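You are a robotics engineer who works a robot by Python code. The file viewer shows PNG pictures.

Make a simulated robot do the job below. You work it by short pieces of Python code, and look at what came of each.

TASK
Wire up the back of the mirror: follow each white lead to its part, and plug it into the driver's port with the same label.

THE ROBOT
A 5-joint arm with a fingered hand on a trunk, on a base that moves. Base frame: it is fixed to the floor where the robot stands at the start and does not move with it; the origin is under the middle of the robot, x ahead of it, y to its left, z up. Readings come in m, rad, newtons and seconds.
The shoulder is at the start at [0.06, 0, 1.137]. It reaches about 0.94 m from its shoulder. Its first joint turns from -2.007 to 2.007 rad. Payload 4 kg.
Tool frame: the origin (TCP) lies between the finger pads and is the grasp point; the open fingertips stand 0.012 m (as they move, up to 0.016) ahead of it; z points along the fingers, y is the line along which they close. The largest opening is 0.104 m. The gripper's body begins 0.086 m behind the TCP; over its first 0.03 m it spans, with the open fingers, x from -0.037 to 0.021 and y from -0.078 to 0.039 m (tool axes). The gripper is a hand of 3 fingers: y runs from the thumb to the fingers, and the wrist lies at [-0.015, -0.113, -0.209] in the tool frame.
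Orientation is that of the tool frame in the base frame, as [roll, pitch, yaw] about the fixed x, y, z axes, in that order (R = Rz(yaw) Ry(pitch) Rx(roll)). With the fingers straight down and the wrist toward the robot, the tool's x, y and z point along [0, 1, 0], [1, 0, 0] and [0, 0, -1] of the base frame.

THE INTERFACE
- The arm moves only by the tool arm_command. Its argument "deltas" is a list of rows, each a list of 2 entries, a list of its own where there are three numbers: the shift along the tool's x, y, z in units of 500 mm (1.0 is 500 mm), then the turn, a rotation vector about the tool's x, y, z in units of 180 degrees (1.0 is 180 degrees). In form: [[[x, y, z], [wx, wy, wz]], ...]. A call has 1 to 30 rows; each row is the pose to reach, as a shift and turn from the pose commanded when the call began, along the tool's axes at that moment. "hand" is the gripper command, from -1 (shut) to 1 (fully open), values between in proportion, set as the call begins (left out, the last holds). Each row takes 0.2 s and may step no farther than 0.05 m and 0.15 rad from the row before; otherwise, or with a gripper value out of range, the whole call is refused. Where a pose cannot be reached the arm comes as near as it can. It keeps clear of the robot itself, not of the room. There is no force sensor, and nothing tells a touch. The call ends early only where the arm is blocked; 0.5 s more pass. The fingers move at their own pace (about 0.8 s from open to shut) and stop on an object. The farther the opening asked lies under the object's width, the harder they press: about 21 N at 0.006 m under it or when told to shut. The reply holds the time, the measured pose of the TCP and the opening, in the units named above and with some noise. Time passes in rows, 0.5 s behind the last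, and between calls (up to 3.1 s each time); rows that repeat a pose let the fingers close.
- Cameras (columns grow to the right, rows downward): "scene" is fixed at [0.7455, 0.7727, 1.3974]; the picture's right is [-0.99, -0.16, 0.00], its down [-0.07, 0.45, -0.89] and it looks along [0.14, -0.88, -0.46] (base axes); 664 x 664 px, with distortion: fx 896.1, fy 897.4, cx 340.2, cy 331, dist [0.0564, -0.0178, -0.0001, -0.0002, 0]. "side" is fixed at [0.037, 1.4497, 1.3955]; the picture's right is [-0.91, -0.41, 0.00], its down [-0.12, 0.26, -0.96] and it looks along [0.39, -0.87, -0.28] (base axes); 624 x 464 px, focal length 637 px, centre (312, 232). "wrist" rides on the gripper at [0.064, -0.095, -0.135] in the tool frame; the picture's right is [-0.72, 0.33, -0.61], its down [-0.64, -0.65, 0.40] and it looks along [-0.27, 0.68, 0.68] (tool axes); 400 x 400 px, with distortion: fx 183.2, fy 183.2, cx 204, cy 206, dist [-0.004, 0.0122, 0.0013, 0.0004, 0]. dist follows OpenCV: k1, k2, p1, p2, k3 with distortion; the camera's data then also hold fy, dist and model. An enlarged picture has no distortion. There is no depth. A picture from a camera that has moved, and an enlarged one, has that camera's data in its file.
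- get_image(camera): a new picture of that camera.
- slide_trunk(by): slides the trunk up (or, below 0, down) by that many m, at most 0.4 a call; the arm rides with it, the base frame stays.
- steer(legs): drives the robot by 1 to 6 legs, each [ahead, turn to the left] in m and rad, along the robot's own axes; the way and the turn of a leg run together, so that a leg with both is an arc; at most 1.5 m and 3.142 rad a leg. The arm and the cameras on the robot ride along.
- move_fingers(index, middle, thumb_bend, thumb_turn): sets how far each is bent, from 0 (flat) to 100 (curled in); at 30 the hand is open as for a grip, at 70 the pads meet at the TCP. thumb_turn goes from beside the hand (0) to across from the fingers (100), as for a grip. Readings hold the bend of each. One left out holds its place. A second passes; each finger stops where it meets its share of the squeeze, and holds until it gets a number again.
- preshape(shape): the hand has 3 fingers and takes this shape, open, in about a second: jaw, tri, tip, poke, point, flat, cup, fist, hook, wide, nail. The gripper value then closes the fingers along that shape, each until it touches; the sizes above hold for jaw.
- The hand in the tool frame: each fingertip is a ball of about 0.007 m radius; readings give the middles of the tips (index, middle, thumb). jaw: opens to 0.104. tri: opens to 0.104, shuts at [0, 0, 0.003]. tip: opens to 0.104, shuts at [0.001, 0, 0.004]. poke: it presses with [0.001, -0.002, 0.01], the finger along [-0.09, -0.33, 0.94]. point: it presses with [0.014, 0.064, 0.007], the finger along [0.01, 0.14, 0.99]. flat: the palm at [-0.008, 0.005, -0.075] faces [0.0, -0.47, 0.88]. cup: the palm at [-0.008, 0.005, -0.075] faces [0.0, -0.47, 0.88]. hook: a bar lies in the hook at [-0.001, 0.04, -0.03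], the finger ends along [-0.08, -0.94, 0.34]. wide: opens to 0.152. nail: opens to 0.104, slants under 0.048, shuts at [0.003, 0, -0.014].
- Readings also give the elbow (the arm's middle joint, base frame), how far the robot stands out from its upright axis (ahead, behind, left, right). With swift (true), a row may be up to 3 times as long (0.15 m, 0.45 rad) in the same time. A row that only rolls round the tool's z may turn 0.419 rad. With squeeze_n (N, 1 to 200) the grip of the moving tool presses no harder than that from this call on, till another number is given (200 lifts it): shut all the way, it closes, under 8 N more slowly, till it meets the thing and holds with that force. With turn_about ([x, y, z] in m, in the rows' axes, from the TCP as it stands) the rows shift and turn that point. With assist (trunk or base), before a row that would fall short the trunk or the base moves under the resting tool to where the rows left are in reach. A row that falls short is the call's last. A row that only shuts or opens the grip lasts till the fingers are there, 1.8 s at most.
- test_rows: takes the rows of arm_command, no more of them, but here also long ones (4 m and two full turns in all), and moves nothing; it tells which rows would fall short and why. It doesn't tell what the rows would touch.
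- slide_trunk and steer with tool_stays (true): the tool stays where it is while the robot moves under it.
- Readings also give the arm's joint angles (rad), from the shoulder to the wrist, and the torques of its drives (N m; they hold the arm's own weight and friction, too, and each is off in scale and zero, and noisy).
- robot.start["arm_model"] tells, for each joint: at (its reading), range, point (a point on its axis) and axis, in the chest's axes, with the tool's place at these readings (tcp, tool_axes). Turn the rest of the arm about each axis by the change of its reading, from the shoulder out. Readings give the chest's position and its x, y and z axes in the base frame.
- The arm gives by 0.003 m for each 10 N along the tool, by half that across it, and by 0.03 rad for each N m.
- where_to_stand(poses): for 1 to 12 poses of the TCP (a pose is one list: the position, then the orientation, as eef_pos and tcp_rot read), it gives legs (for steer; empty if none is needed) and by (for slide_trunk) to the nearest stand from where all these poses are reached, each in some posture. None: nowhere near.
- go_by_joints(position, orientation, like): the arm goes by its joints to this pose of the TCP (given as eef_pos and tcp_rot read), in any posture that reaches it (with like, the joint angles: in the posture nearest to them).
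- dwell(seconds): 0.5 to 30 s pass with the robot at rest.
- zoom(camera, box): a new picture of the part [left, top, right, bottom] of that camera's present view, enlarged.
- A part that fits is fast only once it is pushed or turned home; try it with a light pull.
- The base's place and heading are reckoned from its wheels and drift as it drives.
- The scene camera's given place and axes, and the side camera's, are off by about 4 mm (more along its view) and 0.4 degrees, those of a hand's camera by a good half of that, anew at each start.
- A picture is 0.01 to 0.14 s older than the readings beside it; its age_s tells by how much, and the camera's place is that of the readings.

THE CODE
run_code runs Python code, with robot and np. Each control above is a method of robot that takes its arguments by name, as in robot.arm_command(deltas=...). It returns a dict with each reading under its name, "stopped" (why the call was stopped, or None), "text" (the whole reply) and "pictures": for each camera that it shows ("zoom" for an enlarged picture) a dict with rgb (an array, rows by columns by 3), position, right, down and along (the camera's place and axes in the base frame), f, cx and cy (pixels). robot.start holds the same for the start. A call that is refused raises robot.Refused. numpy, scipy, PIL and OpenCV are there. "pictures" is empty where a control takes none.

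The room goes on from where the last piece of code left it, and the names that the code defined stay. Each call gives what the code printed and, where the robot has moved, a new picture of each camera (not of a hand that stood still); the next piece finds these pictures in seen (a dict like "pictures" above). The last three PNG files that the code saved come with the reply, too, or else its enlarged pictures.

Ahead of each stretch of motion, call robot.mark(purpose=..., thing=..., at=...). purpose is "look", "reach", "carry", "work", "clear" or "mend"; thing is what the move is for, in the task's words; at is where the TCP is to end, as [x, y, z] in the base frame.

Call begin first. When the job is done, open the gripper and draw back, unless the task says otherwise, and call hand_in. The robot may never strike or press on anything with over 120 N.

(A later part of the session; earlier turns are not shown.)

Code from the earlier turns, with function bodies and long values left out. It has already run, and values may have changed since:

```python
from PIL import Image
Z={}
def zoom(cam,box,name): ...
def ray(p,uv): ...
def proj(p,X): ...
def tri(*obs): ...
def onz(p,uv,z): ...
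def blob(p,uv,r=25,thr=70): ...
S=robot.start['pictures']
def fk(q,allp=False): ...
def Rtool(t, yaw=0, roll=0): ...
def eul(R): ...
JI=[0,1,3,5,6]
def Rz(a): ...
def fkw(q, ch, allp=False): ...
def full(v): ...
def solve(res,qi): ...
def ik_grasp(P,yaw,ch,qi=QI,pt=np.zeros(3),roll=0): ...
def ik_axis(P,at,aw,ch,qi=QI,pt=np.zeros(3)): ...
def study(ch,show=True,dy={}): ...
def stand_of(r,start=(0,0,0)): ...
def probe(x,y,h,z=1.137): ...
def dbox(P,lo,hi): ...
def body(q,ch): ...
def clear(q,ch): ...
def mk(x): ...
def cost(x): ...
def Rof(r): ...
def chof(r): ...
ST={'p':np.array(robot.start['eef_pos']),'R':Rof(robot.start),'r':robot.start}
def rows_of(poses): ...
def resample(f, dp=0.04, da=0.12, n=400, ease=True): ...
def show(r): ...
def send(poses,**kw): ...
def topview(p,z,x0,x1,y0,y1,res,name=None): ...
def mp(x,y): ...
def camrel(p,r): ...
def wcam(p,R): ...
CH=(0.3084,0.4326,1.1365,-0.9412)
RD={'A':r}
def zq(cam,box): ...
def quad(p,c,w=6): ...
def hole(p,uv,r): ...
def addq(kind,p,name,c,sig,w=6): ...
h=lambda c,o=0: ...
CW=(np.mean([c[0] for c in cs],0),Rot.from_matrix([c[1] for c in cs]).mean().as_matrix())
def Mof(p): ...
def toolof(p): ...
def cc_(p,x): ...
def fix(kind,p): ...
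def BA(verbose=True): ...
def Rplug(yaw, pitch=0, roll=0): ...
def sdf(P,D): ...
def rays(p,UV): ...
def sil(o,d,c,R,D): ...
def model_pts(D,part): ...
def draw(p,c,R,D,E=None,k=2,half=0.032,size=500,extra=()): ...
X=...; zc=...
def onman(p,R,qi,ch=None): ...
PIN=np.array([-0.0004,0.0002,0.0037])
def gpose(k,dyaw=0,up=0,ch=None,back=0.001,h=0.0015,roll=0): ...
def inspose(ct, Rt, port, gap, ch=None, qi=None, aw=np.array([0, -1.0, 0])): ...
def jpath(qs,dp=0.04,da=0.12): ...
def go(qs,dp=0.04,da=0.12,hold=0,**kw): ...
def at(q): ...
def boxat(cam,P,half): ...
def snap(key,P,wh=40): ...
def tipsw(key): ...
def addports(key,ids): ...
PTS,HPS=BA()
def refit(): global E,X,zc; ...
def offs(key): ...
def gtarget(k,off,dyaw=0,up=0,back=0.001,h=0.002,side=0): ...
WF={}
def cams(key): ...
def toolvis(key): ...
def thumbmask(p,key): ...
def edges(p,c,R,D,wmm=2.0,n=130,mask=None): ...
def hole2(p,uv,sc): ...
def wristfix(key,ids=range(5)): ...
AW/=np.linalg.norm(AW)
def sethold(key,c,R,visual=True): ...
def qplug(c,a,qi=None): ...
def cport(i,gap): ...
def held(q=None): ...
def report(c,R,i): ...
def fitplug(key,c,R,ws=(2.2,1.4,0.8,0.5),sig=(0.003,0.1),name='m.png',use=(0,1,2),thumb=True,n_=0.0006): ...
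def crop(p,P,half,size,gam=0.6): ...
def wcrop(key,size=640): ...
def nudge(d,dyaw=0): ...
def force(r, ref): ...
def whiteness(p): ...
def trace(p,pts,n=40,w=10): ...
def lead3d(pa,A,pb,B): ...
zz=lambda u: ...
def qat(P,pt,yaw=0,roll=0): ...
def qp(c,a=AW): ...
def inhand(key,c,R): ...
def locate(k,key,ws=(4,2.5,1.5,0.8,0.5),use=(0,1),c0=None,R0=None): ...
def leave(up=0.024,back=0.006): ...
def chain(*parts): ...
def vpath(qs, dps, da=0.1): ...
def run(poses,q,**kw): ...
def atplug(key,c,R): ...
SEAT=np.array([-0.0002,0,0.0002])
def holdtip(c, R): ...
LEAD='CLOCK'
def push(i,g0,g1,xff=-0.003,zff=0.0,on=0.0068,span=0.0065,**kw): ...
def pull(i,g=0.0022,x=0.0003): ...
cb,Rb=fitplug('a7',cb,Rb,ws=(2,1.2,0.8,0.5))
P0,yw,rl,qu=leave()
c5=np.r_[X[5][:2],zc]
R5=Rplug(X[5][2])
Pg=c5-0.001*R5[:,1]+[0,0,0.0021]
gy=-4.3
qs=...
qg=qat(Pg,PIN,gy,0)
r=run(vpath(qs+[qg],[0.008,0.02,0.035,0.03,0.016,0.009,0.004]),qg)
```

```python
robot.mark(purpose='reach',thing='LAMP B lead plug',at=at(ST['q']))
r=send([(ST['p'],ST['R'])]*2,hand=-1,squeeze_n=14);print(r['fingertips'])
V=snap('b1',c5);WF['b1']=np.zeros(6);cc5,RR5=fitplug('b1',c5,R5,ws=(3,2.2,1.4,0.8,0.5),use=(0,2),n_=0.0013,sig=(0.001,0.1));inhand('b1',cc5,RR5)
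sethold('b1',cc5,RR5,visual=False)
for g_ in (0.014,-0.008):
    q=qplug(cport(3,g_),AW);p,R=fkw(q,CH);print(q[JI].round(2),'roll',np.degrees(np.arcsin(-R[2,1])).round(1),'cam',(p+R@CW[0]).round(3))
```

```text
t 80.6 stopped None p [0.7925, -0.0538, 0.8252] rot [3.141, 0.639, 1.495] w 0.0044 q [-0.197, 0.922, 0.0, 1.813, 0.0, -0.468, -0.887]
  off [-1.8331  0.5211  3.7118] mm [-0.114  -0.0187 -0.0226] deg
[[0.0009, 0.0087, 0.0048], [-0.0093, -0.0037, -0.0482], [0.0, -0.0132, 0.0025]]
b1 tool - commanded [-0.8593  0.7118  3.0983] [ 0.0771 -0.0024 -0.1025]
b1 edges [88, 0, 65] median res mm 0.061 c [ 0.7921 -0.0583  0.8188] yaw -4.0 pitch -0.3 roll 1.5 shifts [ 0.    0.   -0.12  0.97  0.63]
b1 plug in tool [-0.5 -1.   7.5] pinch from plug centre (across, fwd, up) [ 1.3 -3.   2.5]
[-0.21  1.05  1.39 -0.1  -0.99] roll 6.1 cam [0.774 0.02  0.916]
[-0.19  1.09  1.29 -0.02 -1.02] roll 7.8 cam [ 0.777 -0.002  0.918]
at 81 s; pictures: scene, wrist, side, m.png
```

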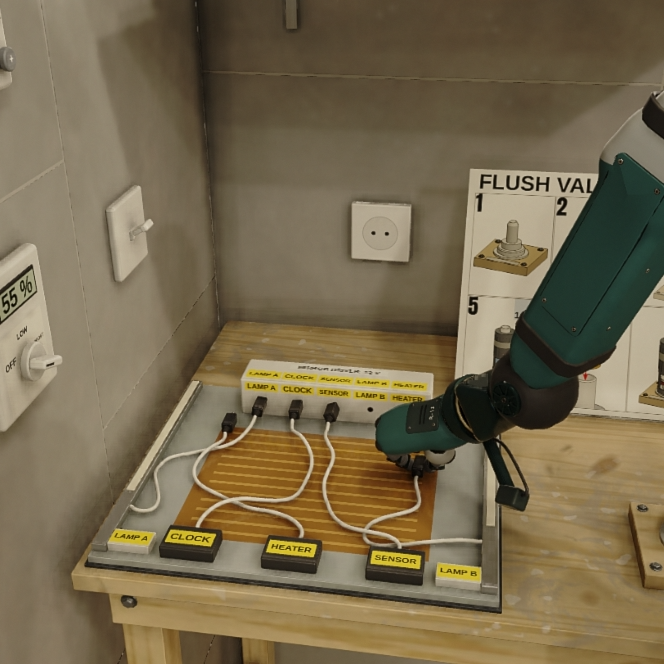

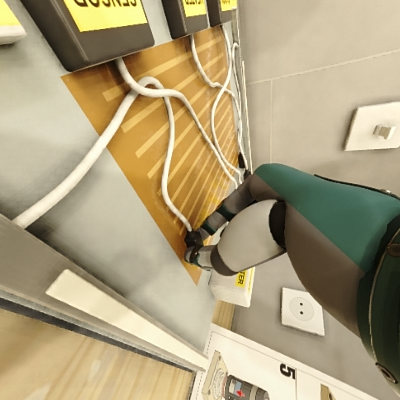

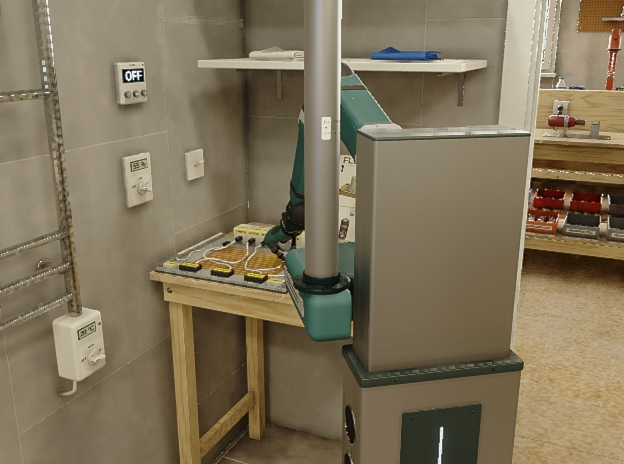

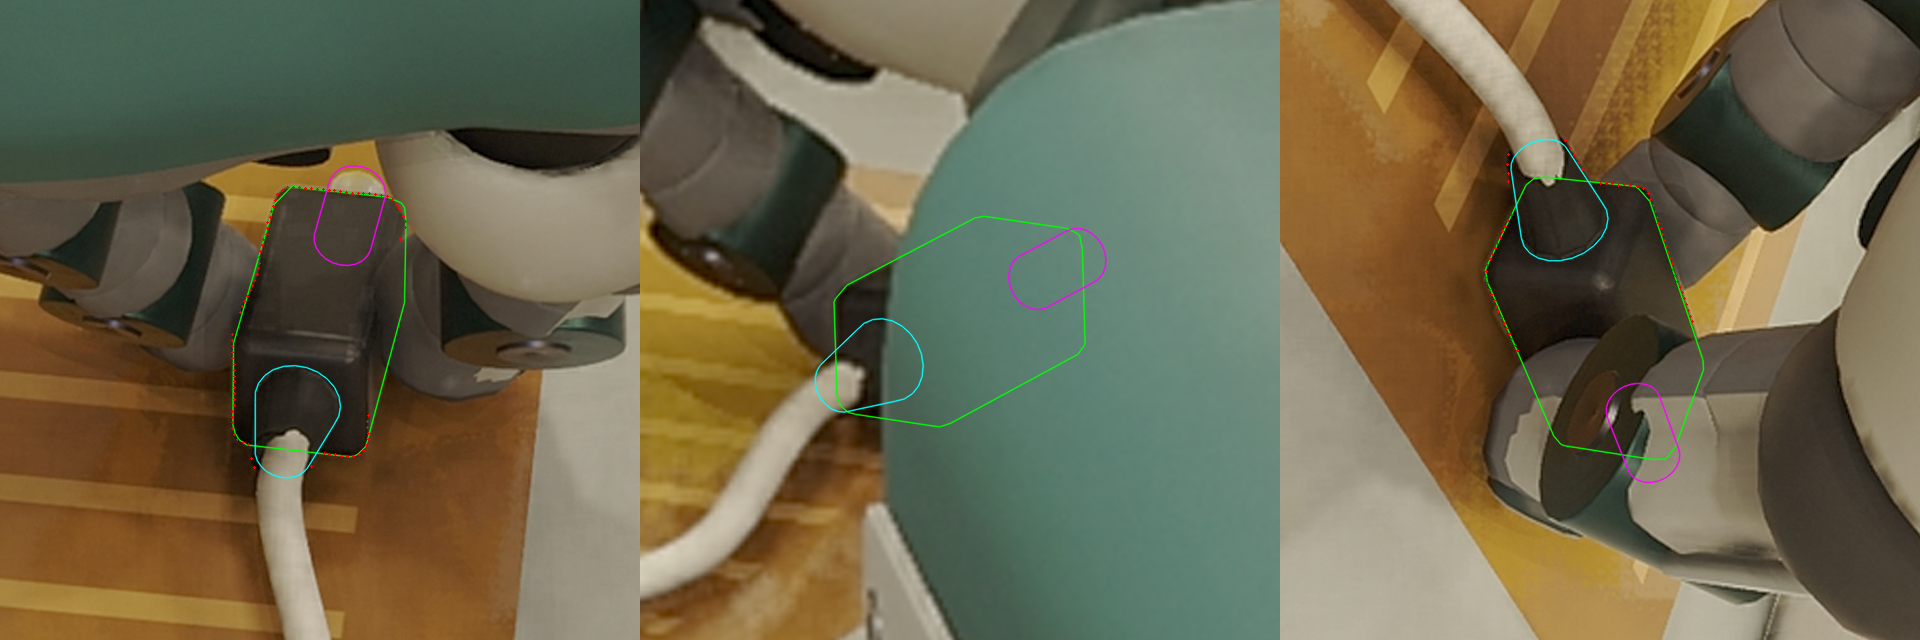

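```python
a0=RR5[:,1]
qs=[qplug([0.794,-0.060,0.831],a0),qplug([0.815,-0.075,0.839],0.6*a0+0.4*AW),qplug([0.850,-0.102,0.837],AW),qplug(cport(3,0.0135)+SEAT+[0,0,0.0005],AW)]
robot.mark(purpose='carry',thing='LAMP B lead plug',at=at(qs[-1]))
r=run(vpath(qs,[0.005,0.012,0.018,0.012,0.005],0.07),qs[-1]);print(r['fingertips'])
c,R=held();V=snap('b2',c);wristfix('b2');ca,Ra=fitplug('b2',c,R,ws=(3,2.2,1.4,0.8,0.5));report(ca,Ra,3);inhand('b2',ca,Ra)
```

```text
t 82.8 stopped None p [0.8599, -0.1123, 0.8391] rot [-3.006, 0.638, 1.65] w 0.0066 q [-0.204, 1.045, 0.0, 1.4, 0.0, -0.098, -0.988]
  off [-0.3077 -0.4411  1.4708] mm [ 0.0265  0.1021 -0.0519] deg
[[0.0015, 0.0098, 0.0048], [-0.0084, -0.0032, -0.0569], [0.0, -0.0132, 0.0025]]
b2 tool - commanded [-0.9445  0.4628  2.1611] [0.0037 0.0607 0.0448]
wristfix ports [4] [-0.1728  0.0564 -0.0507] [-0.0043 -0.0093  0.0042] res mm [-0.  0.] | tool(vis)-commanded [-1.11    0.4853  2.0148]
b2 edges [89, 59, 66] median res mm 0.062 c [ 0.8586 -0.1157  0.8344] yaw 1.7 pitch 0.8 roll 6.8 shifts [-0.1  -0.03 -0.12  0.4   0.19]
tip from port: x 1.04  out 5.09  z 0.17 mm; nose gap 13.89 mm; yaw err 1.5 pitch 0.8
b2 plug in tool [-0.3  0.1  6.8] pinch from plug centre (across, fwd, up) [ 1.8 -2.7  2. ]
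at 83 s; pictures: scene, wrist, side, m.png
```

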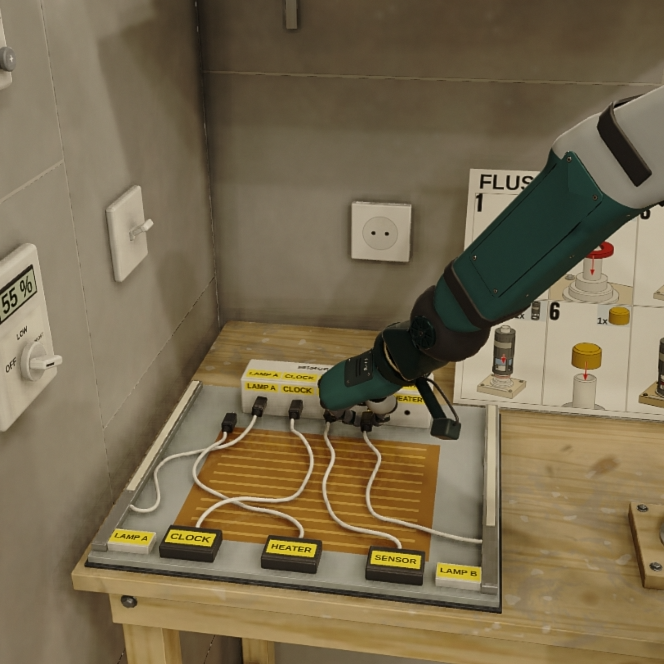

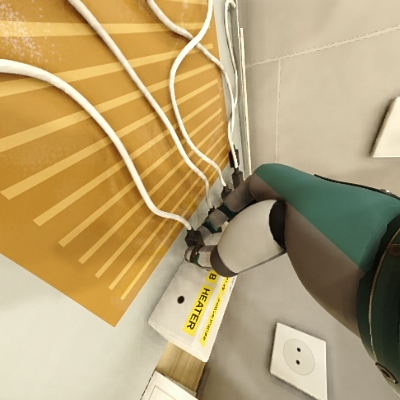

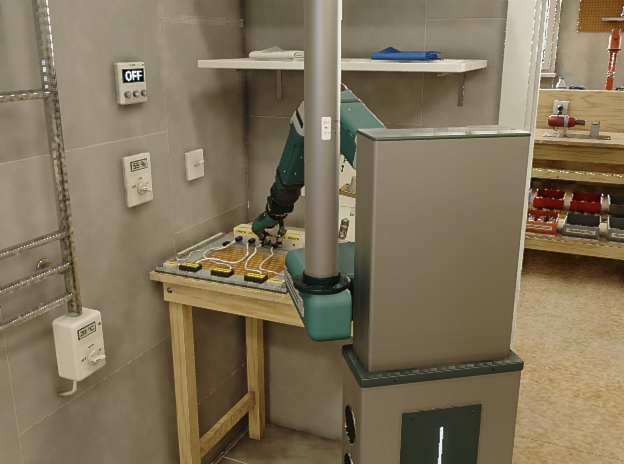

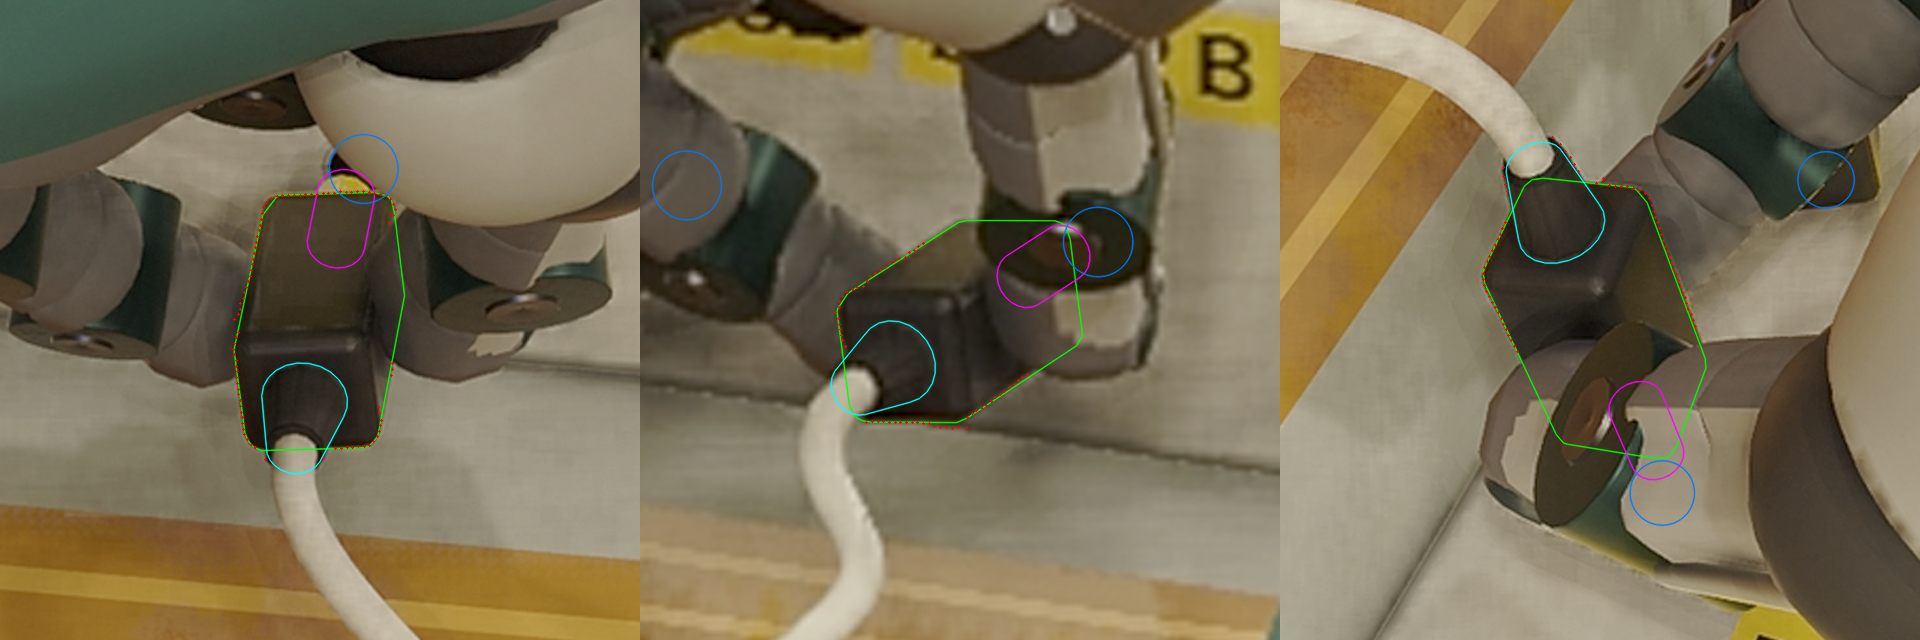

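```python
dev=holdtip(ca,Ra);print(dev*1000)
LEAD='LAMP B'
r=push(3,0.0139,-0.002,xff=-0.0028-dev[0],zff=-0.0002);print(force(r,RD['b2']),r['fingertips'])
V=snap('b3',cport(3,0.003));wristfix('b3');cb,Rb=fitplug('b3',cport(3,0.0045),Ra,ws=(3.5,2.5,1.5,0.8,0.5));report(cb,Rb,3);inhand('b3',cb,Rb)
```

```text
[-0.576  -0.0119 -0.313 ]
t 84.9 stopped None p [0.8568, -0.123, 0.84] rot [-2.973, 0.63, 1.667] w 0.0068 q [-0.19, 1.065, 0.0, 1.344, 0.0, -0.038, -1.007]
  off [-0.0865  4.749   2.5695] mm [ 0.3525  0.1253 -0.2028] deg
(np.float64(14.4), array([-0.91, -2.74, -0.93, -0.42])) [[0.0013, 0.0106, 0.0042], [-0.0089, -0.0028, -0.0585], [0.001, -0.0122, 0.0029]]
b3 tool - commanded [0.8132 4.5725 1.2078] [ 0.3238  0.1705 -0.1109]
wristfix ports [4] [ 1.2428  0.7423 -0.1574] [-0.0408  0.061  -0.0344] res mm [0.03 0.02] | tool(vis)-commanded [0.8016 3.7159 2.6789]
b3 edges [82, 58, 69] median res mm 0.055 c [ 0.8572 -0.125   0.835 ] yaw 2.3 pitch -1.2 roll 7.0 shifts [-0.02  0.03  0.    0.29 -0.07]
tip from port: x -0.20  out -4.27  z 0.07 mm; nose gap 4.53 mm; yaw err 2.1 pitch -1.2
b3 plug in tool [2.2 0.2 4.7] pinch from plug centre (across, fwd, up) [1.  0.1 1.6]
at 85 s; pictures: scene, wrist, side, m.png
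```

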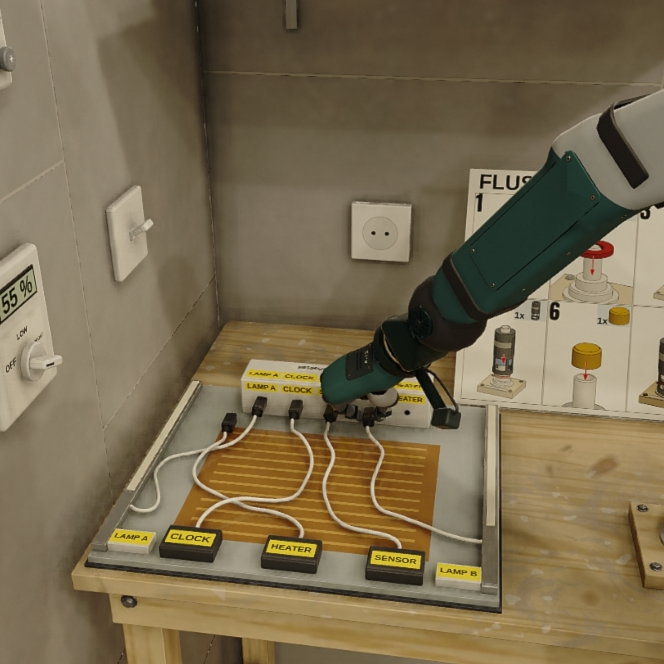

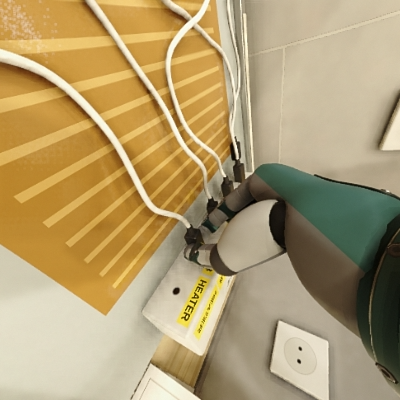

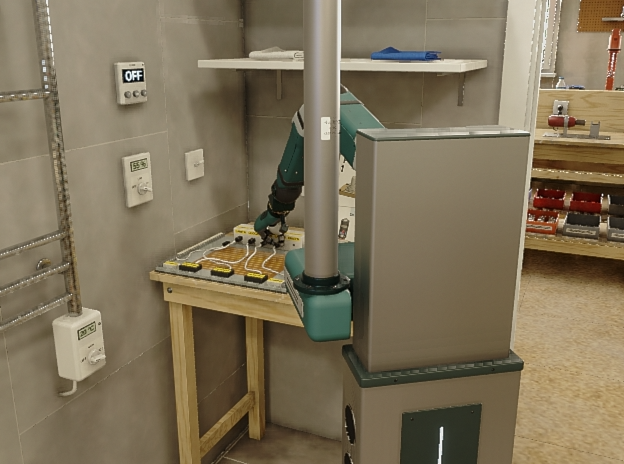

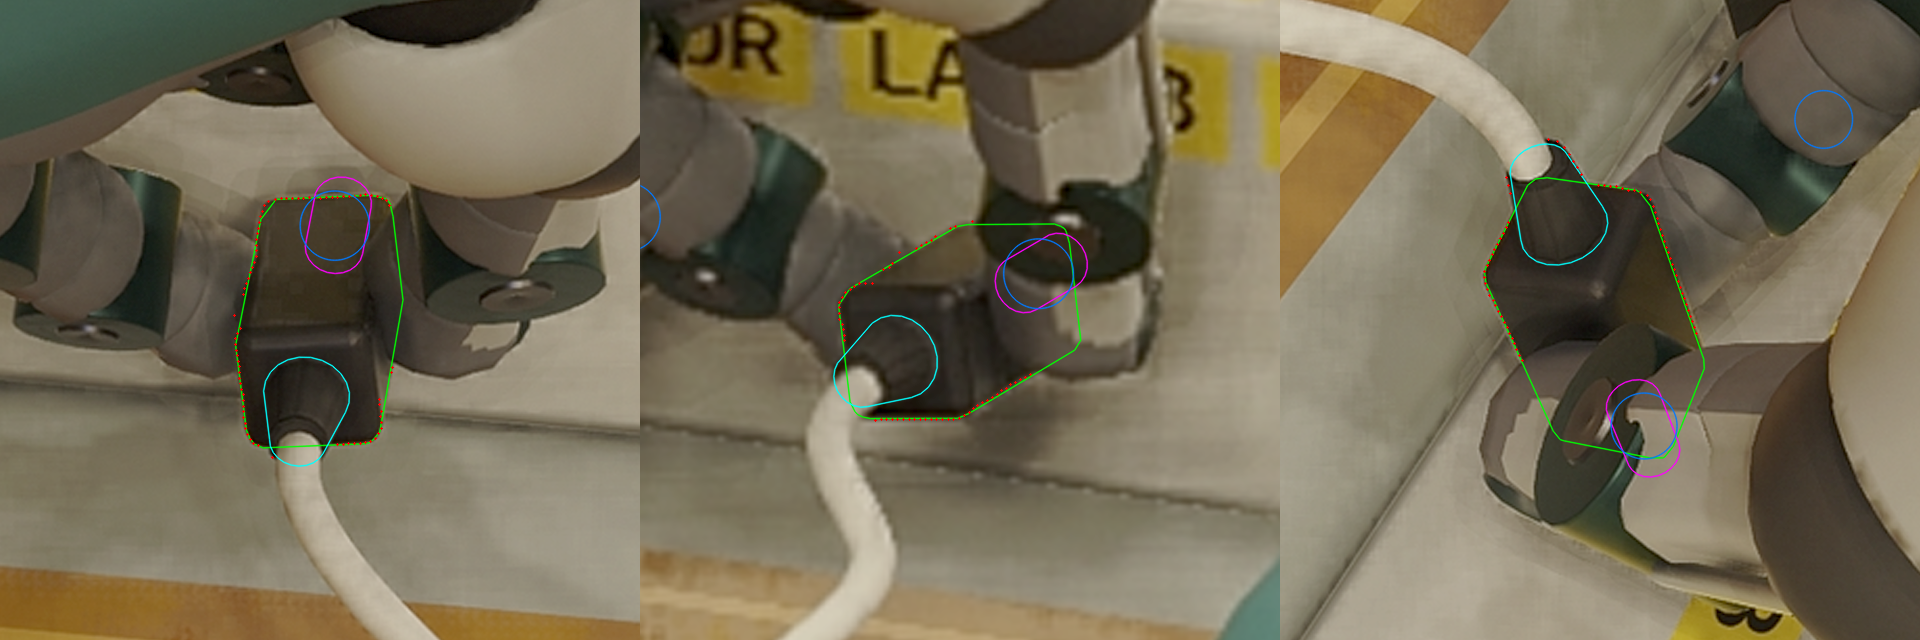

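```python
r=push(3,-0.002,-0.0092,xff=-0.002,zff=-0.0006,hand=-1,squeeze_n=17);print(force(r,RD['b2']),r['fingertips'])
V=snap('b4',cport(3,0.0));wristfix('b4');cb,Rb=fitplug('b4',cport(3,0.0005),Rb,ws=(3.5,2.5,1.5,0.8,0.5));report(cb,Rb,3);inhand('b4',cb,Rb)
```

```text
t 86.1 stopped None p [0.8578, -0.1287, 0.8392] rot [-2.963, 0.628, 1.676] w 0.0068 q [-0.185, 1.075, 0.0, 1.318, 0.0, -0.016, -1.014]
  off [0.6336 6.2488 2.1797] mm [ 0.4209  0.0689 -0.0275] deg
(np.float64(18.4), array([-1.85, -3.86, -1.41, -0.5 ])) [[0.0013, 0.0106, 0.0042], [-0.0089, -0.0028, -0.0585], [0.0022, -0.0113, 0.0029]]
b4 tool - commanded [0.3309 7.7183 1.8649] [0.4306 0.1322 0.0196]
wristfix ports [4] [ 0.8378  0.588  -0.1324] [-0.032   0.0403 -0.0232] res mm [0.02 0.01] | tool(vis)-commanded [0.2496 7.0802 2.8826]
b4 edges [80, 59, 64] median res mm 0.065 c [ 0.858  -0.1292  0.8347] yaw 0.6 pitch 0.3 roll 8.9 shifts [-0.11 -0.03  0.01  0.56  0.16]
tip from port: x -0.08  out -8.45  z 0.33 mm; nose gap 0.35 mm; yaw err 0.3 pitch 0.3
b4 plug in tool [1.9 1.3 4.9] pinch from plug centre (across, fwd, up) [ 1.7 -0.6  1.1]
at 86 s; pictures: scene, wrist, side, m.png
```

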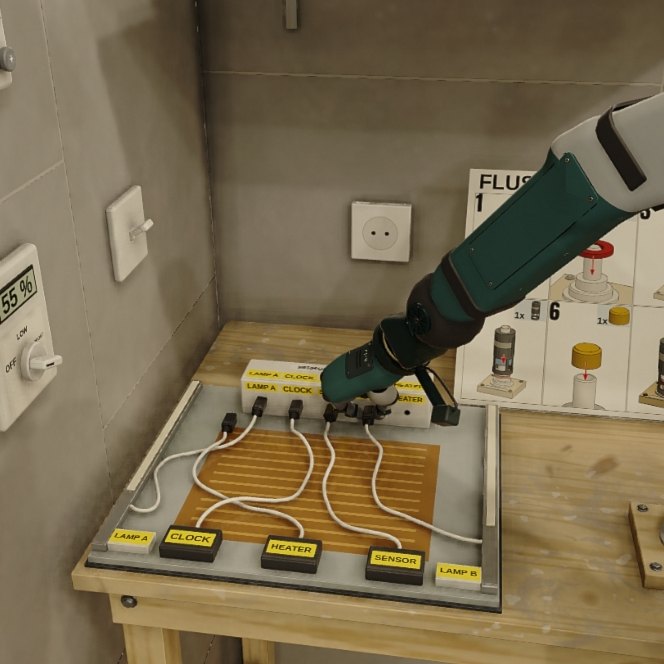

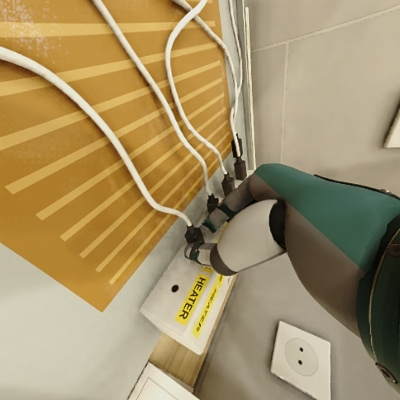

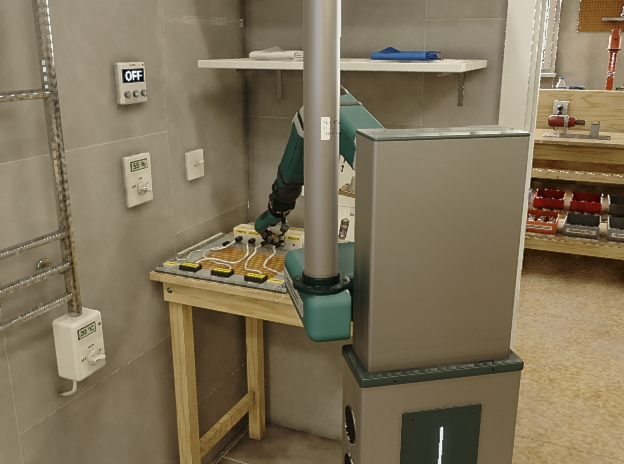

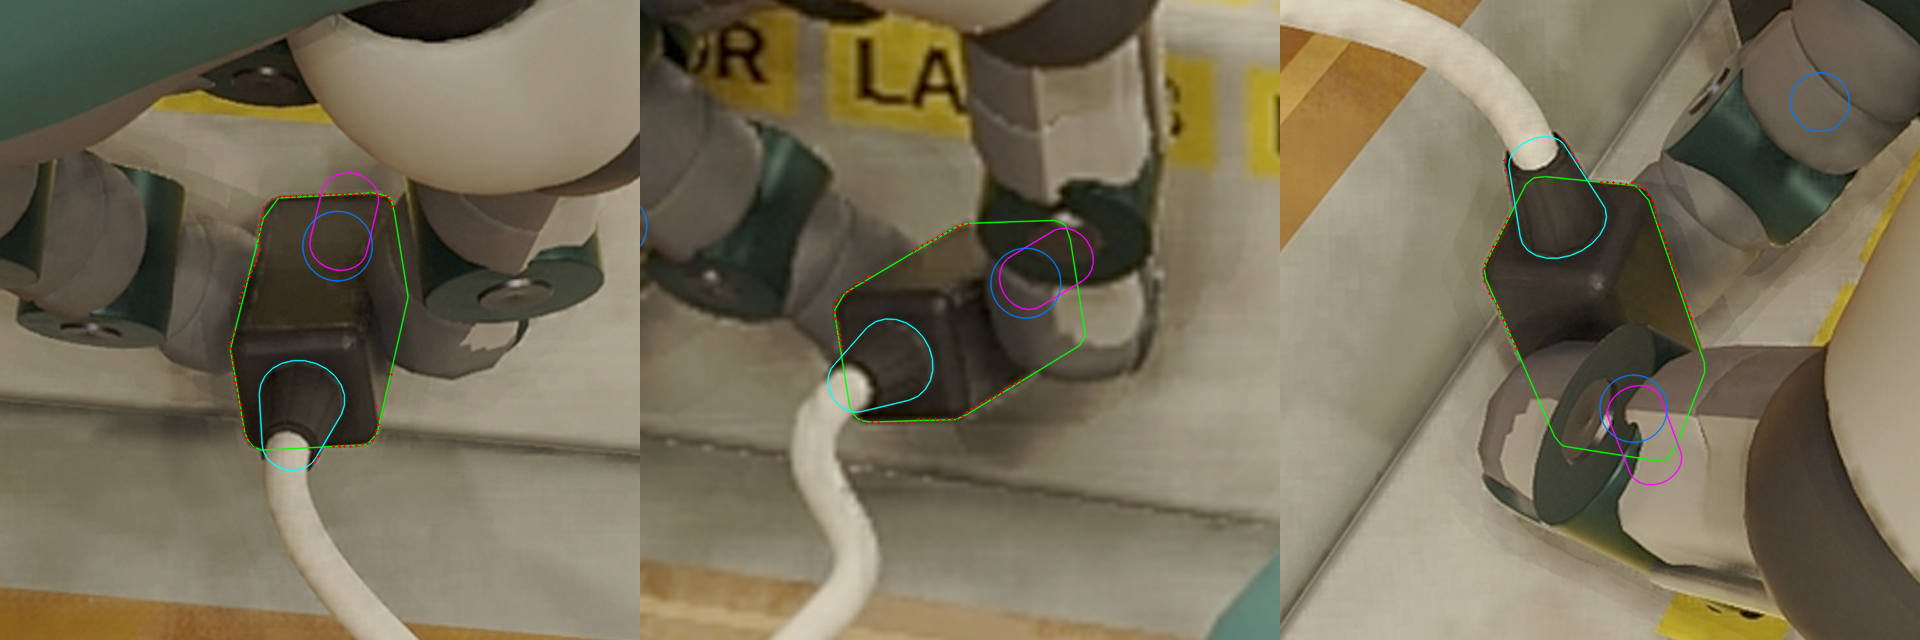

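```python
r=pull(3,0.0015,0.0002);print(force(r,RD['b2']),r['fingertips'])
V=snap('b5',cport(3,0.0));wristfix('b5');cb,Rb=fitplug('b5',cb,Rb,ws=(2,1.2,0.8,0.5),name=None);report(cb,Rb,3)
g1=onz(fix('scene',S['scene']),(229.5,422.5),zc);print(g1)
c1,R1=locate(1,'V1',c0=g1,R0=Rplug(0.03))
Z['ball']=zq('scene',[110,385,440,570]);Image.fromarray(Z['ball']['rgb'][120:540]).resize((1328,840),Image.BICUBIC).save('m.png')
Z['bs']=zq('side',boxat('side',np.array([0.96,-0.04,0.825]),39));Image.fromarray(Z['bs']['rgb']).resize((1248,928),Image.BICUBIC).save('m3.png')
```

```text
t 87.4 stopped None p [0.8571, -0.126, 0.8392] rot [-2.979, 0.634, 1.666] w 0.0069 q [-0.192, 1.066, 0.0, 1.346, 0.0, -0.047, -1.009]
  off [-2.1734 -1.7509  1.561 ] mm [ 0.1496  0.2771 -0.0557] deg
(np.float64(-2.7), array([1.41, 0.89, 0.62, 0.11])) [[0.0013, 0.0106, 0.0042], [-0.0085, -0.0026, -0.0589], [-0.0002, -0.0114, 0.0032]]
b5 tool - commanded [-1.3754 -0.5009  0.0142] [-0.001   0.2966 -0.0506]
wristfix ports [4] [ 1.2124  0.8227 -0.2004] [-0.0453  0.0586 -0.0338] res mm [0.03 0.02] | tool(vis)-commanded [-1.5003 -1.3846  1.492 ]
b5 edges [81, 63, 65] median res mm 0.053 c [ 0.858  -0.1293  0.8345] yaw 1.0 pitch 0.3 roll 8.2 shifts [-0.04 -0.07 -0.01  0.53  0.05]
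tip from port: x 0.06  out -8.57  z 0.19 mm; nose gap 0.23 mm; yaw err 0.8 pitch 0.3
[ 1.0243 -0.1122  0.8185]
V1 tool - commanded [-1.3754 -0.5009  0.0142] [-0.001   0.2966 -0.0506]
V1 edges [117, 69, 0] median res mm 0.053 c [ 1.0245 -0.1115  0.8188] yaw 1.7 pitch -0.5 roll 0.9 shifts [-0.02  0.    0.    0.    0.  ]
at 87 s; pictures: scene, wrist, side, m2.png, m.png, m3.png
```

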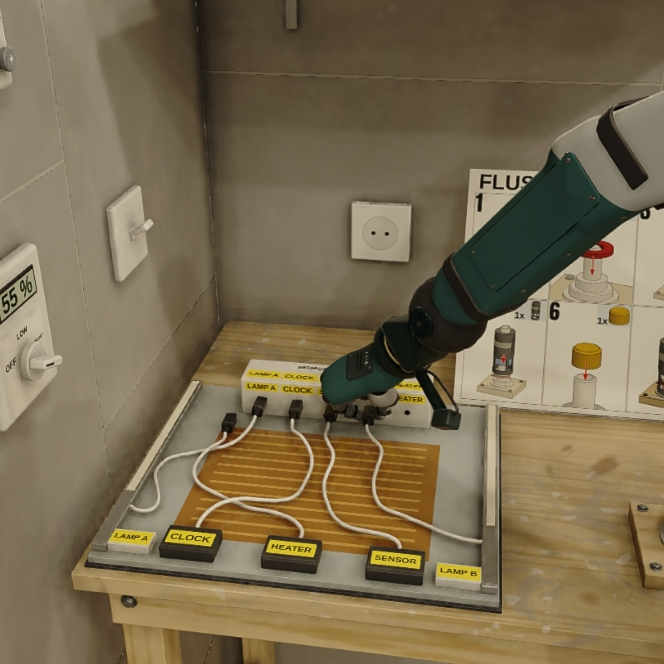

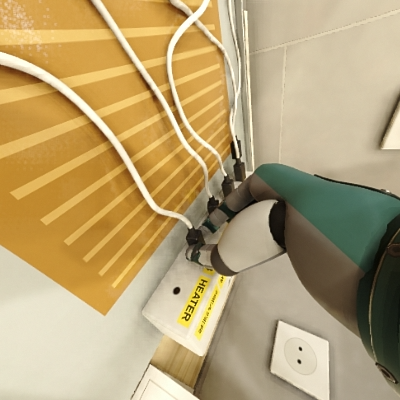

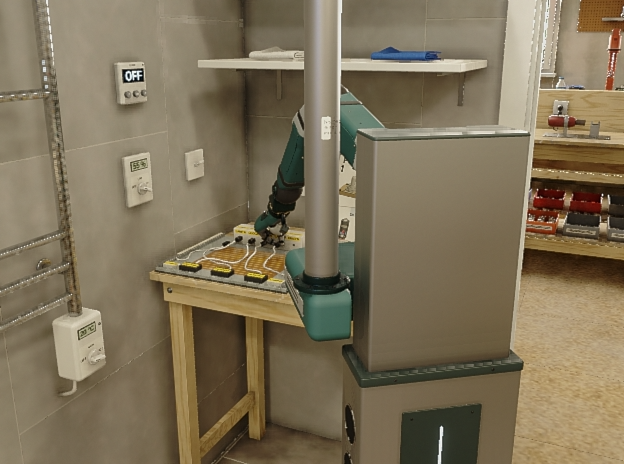

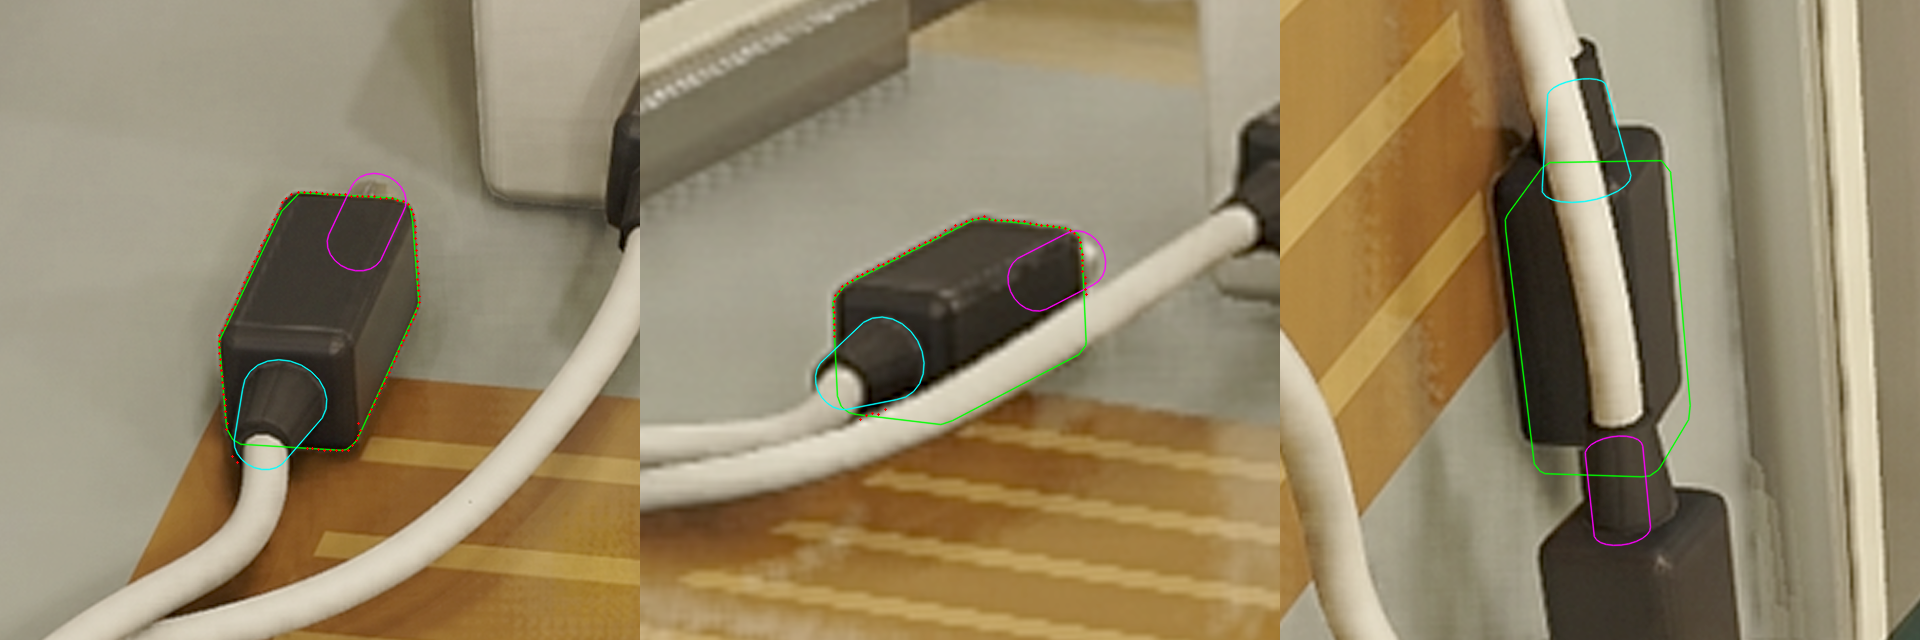

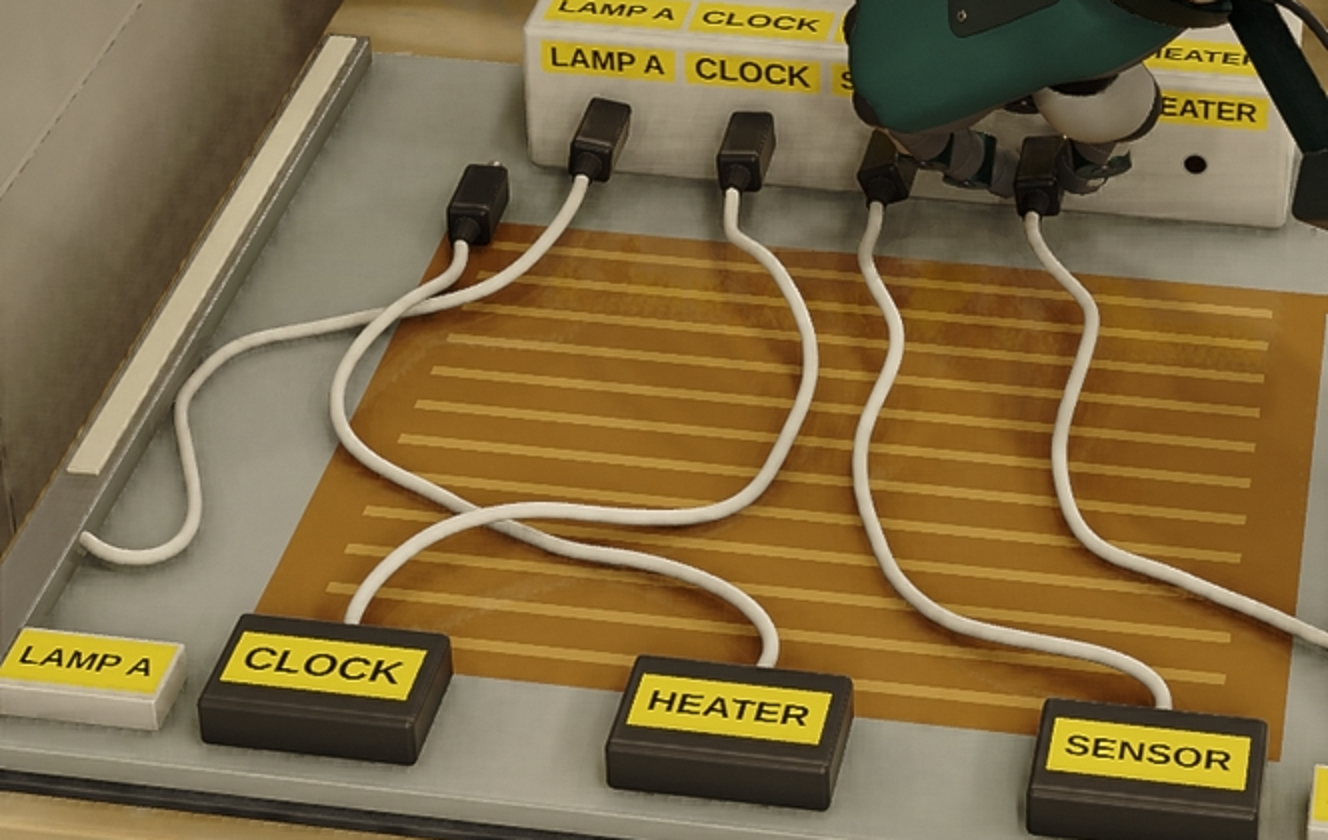

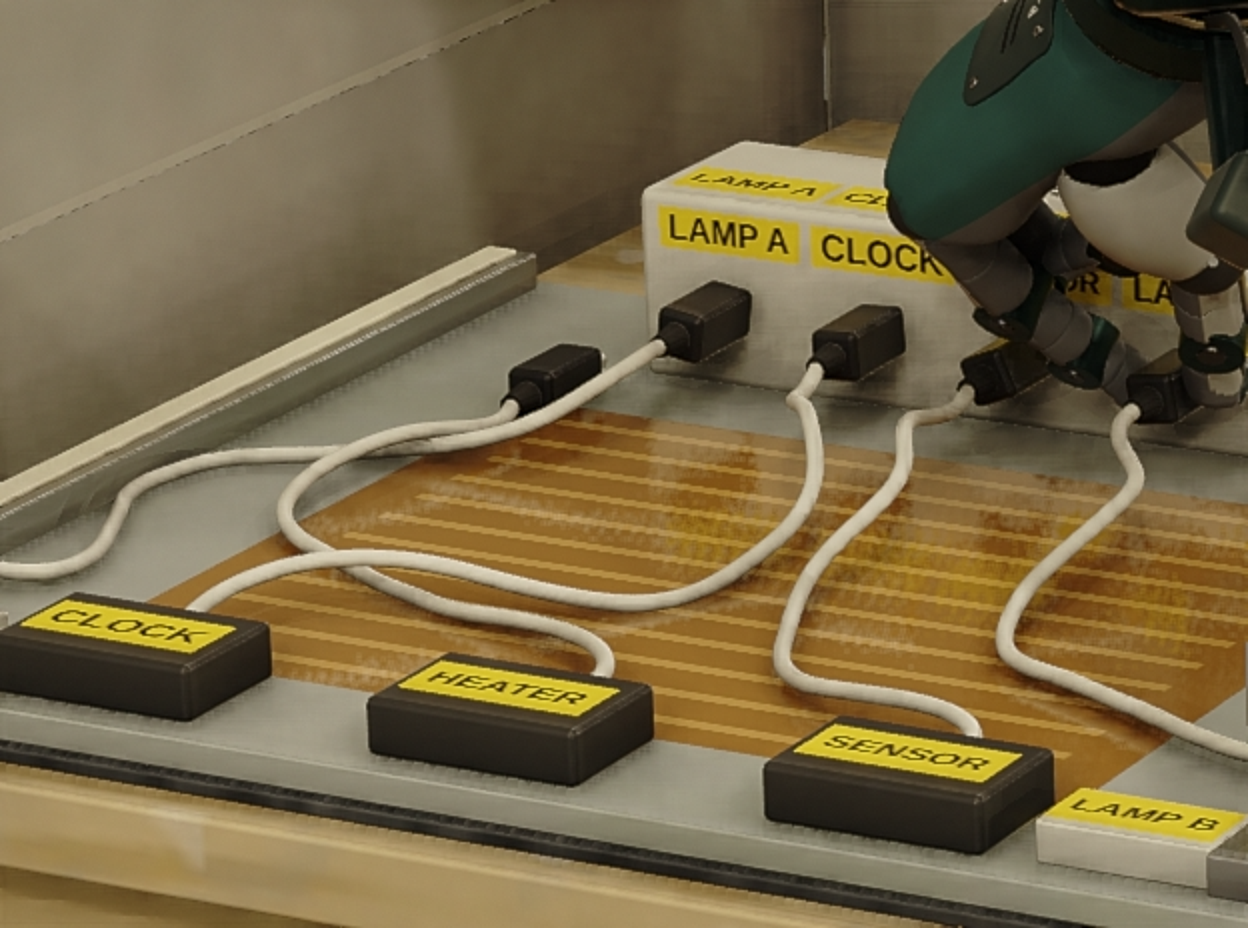

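```python
X[1]=np.r_[c1[:2],np.radians(1.7)];c1=np.r_[c1[:2],zc];R1=Rplug(X[1][2])
for dz in (0,-0.06,-0.09,-0.12):
    ch=(CH[0],CH[1],CH[2]+dz,CH[3])
    for dy in (0,2):
        q,e=gpose(1,dy,ch=ch,back=0.002);q3,e3=gpose(1,dy,ch=ch,back=0.002,up=0.04);p,R=fkw(q,ch);ct=R.T@(c1-p);Rt=R.T@R1
        q2,e2=inspose(ct,Rt,PTS['port4'],-0.009,ch,q);p2,R2=fkw(q2,ch)
        print(dz,dy,'t %.1f'%np.degrees(np.arcsin(Rt[2,1])),'e %.4f %.4f'%(e,e3),q[JI].round(2),q3[3].round(2),'| roll %.1f'%np.degrees(np.arcsin(-R2[2,1])),q2[JI].round(2),{k:round(float(v),3) for k,v in clear(q2,ch).items() if v<0.12 and k!='top'})
```

```text
0 0 t 33.9 e 0.0022 0.0000 [-0.34  1.65  0.22  0.43 -0.84] 0.47 | roll 13.4 [-0.14  1.03  1.37  0.07 -1.06] {'valve': 0.113, 'board': 0.102}
0 2 t 36.5 e 0.0000 0.0000 [-0.34  1.55  0.43  0.29 -0.89] 0.57 | roll 14.1 [-0.14  1.03  1.39  0.04 -1.12] {'valve': 0.111, 'board': 0.1}
-0.06 0 t 33.8 e 0.0000 0.0000 [-0.34  1.41  0.52  0.37 -0.84] 0.57 | roll 13.4 [-0.14  0.91  1.4   0.16 -1.06] {'valve': 0.102, 'board': 0.102}
-0.06 2 t 36.5 e 0.0000 0.0000 [-0.34  1.37  0.61  0.29 -0.89] 0.65 | roll 14.1 [-0.14  0.91  1.43  0.12 -1.12] {'valve': 0.1, 'board': 0.1}
-0.09 0 t 33.8 e 0.0000 0.0000 [-0.34  1.34  0.56  0.39 -0.84] 0.58 | roll 13.4 [-0.14  0.86  1.41  0.21 -1.06] {'valve': 0.095, 'board': 0.102}
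-0.09 2 t 36.5 e 0.0000 0.0000 [-0.34  1.31  0.65  0.31 -0.89] 0.67 | roll 14.1 [-0.14  0.85  1.43  0.17 -1.12] {'valve': 0.093, 'board': 0.1}
-0.12 0 t 33.8 e 0.0000 0.0000 [-0.34  1.29  0.58  0.42 -0.84] 0.57 | roll 13.4 [-0.14  0.81  1.4   0.26 -1.06] {'valve': 0.088, 'board': 0.102}
-0.12 2 t 36.5 e 0.0000 0.0000 [-0.34  1.26  0.66  0.35 -0.89] 0.66 | roll 14.1 [-0.14  0.8   1.43  0.22 -1.12] {'valve': 0.086, 'board': 0.1}
at 87 s; pictures: none, as the robot has not moved
```

```python
OFF=np.array([-0.0008,-0.0008,0.0018])
P0,yw,rl,qu=leave();print(P0,yw,rl)
qs=[qu,qat([0.89,-0.105,0.871],PIN,yw*0.6+1,rl*0.6),qat([0.975,-0.10,0.871],PIN,2.7,1),qat([1.012,-0.104,0.865],PIN,2.7,0)]
for q in qs: print(q[JI].round(2),{k:round(float(v),3) for k,v in clear(q,CH).items() if v<0.1 and k!='top'})
robot.mark(purpose='clear',thing='LAMP B lead plug',at=at(qu))
r=run([(ST['p'],ST['R'])],ST['q'],hand=-0.62)
robot.mark(purpose='reach',thing='HEATER lead plug',at=[float(v) for v in c1])
r=run(vpath(qs,[0.008,0.02,0.04,0.035,0.012]),qs[-1]);print(r['chest position'])
r=robot.slide_trunk(by=-0.07,tool_stays=True);print(r['text']);ST['r']=r
```

```text
[ 0.8583 -0.1276  0.8367] -0.05898558419943862 7.216509464662778
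[-0.2   1.01  1.39 -0.05 -1.  ] {}
[-0.24  1.01  1.36 -0.05 -0.96] {}
[-0.31  1.19  1.01  0.09 -0.9 ] {'wallx': 0.049}
[-0.33  1.34  0.72  0.22 -0.87] {'wallx': 0.012}
t 88.7 stopped None p [0.8584, -0.1247, 0.8381] rot [-2.977, 0.634, 1.669] w 0.0218 q [-0.192, 1.066, 0.0, 1.346, 0.0, -0.047, -1.009]
  off [-0.8734 -0.4509  0.461 ] mm [0.1404 0.3691 0.0482] deg
t 90.9 stopped None p [1.0111, -0.1029, 0.8687] rot [3.141, 0.614, 1.614] w 0.0209 q [-0.333, 1.328, 0.0, 0.735, 0.0, 0.22, -0.864]
  off [-1.3842 -2.1504  2.7097] mm [ 0.082  -0.0241 -0.205 ] deg
[0.3085, 0.4327, 1.137]
clock: 92.6
eef_pos: [1.0115, -0.1027, 0.8683]
tcp_rot: [-3.139, 0.613, 1.616]
grip_width: 0.0209
shape: tip
bend: [62.0, 93.0, 62.0, 100.0]
fingertips: [[0.0007, 0.0169, 0.004], [-0.0087, -0.0036, -0.0471], [-0.001, -0.0181, 0.0027]]
joint angles: [-0.333, 1.201, 0.0, 0.787, 0.0, 0.297, -0.864]
joint torques: [0.52, -22.56, 0.04, -8.6, 0.06, -0.87, -0.02]
elbow: [0.617, 0.194, 1.1578]
trunk travel left (down, up): [-0.58, 0.41]
robot x, y, heading: [0.3063, 0.4302, -0.943]
stands out: [0.872, 0.286, 0.326, 0.326]
chest position: [0.3086, 0.4319, 1.0697]
chest axes: [[0.5887, -0.8084, -0.0001], [0.8084, 0.5887, -0.0001], [0.0001, 0.0, 1.0]]
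at 93 s; pictures: scene, wrist, side
```

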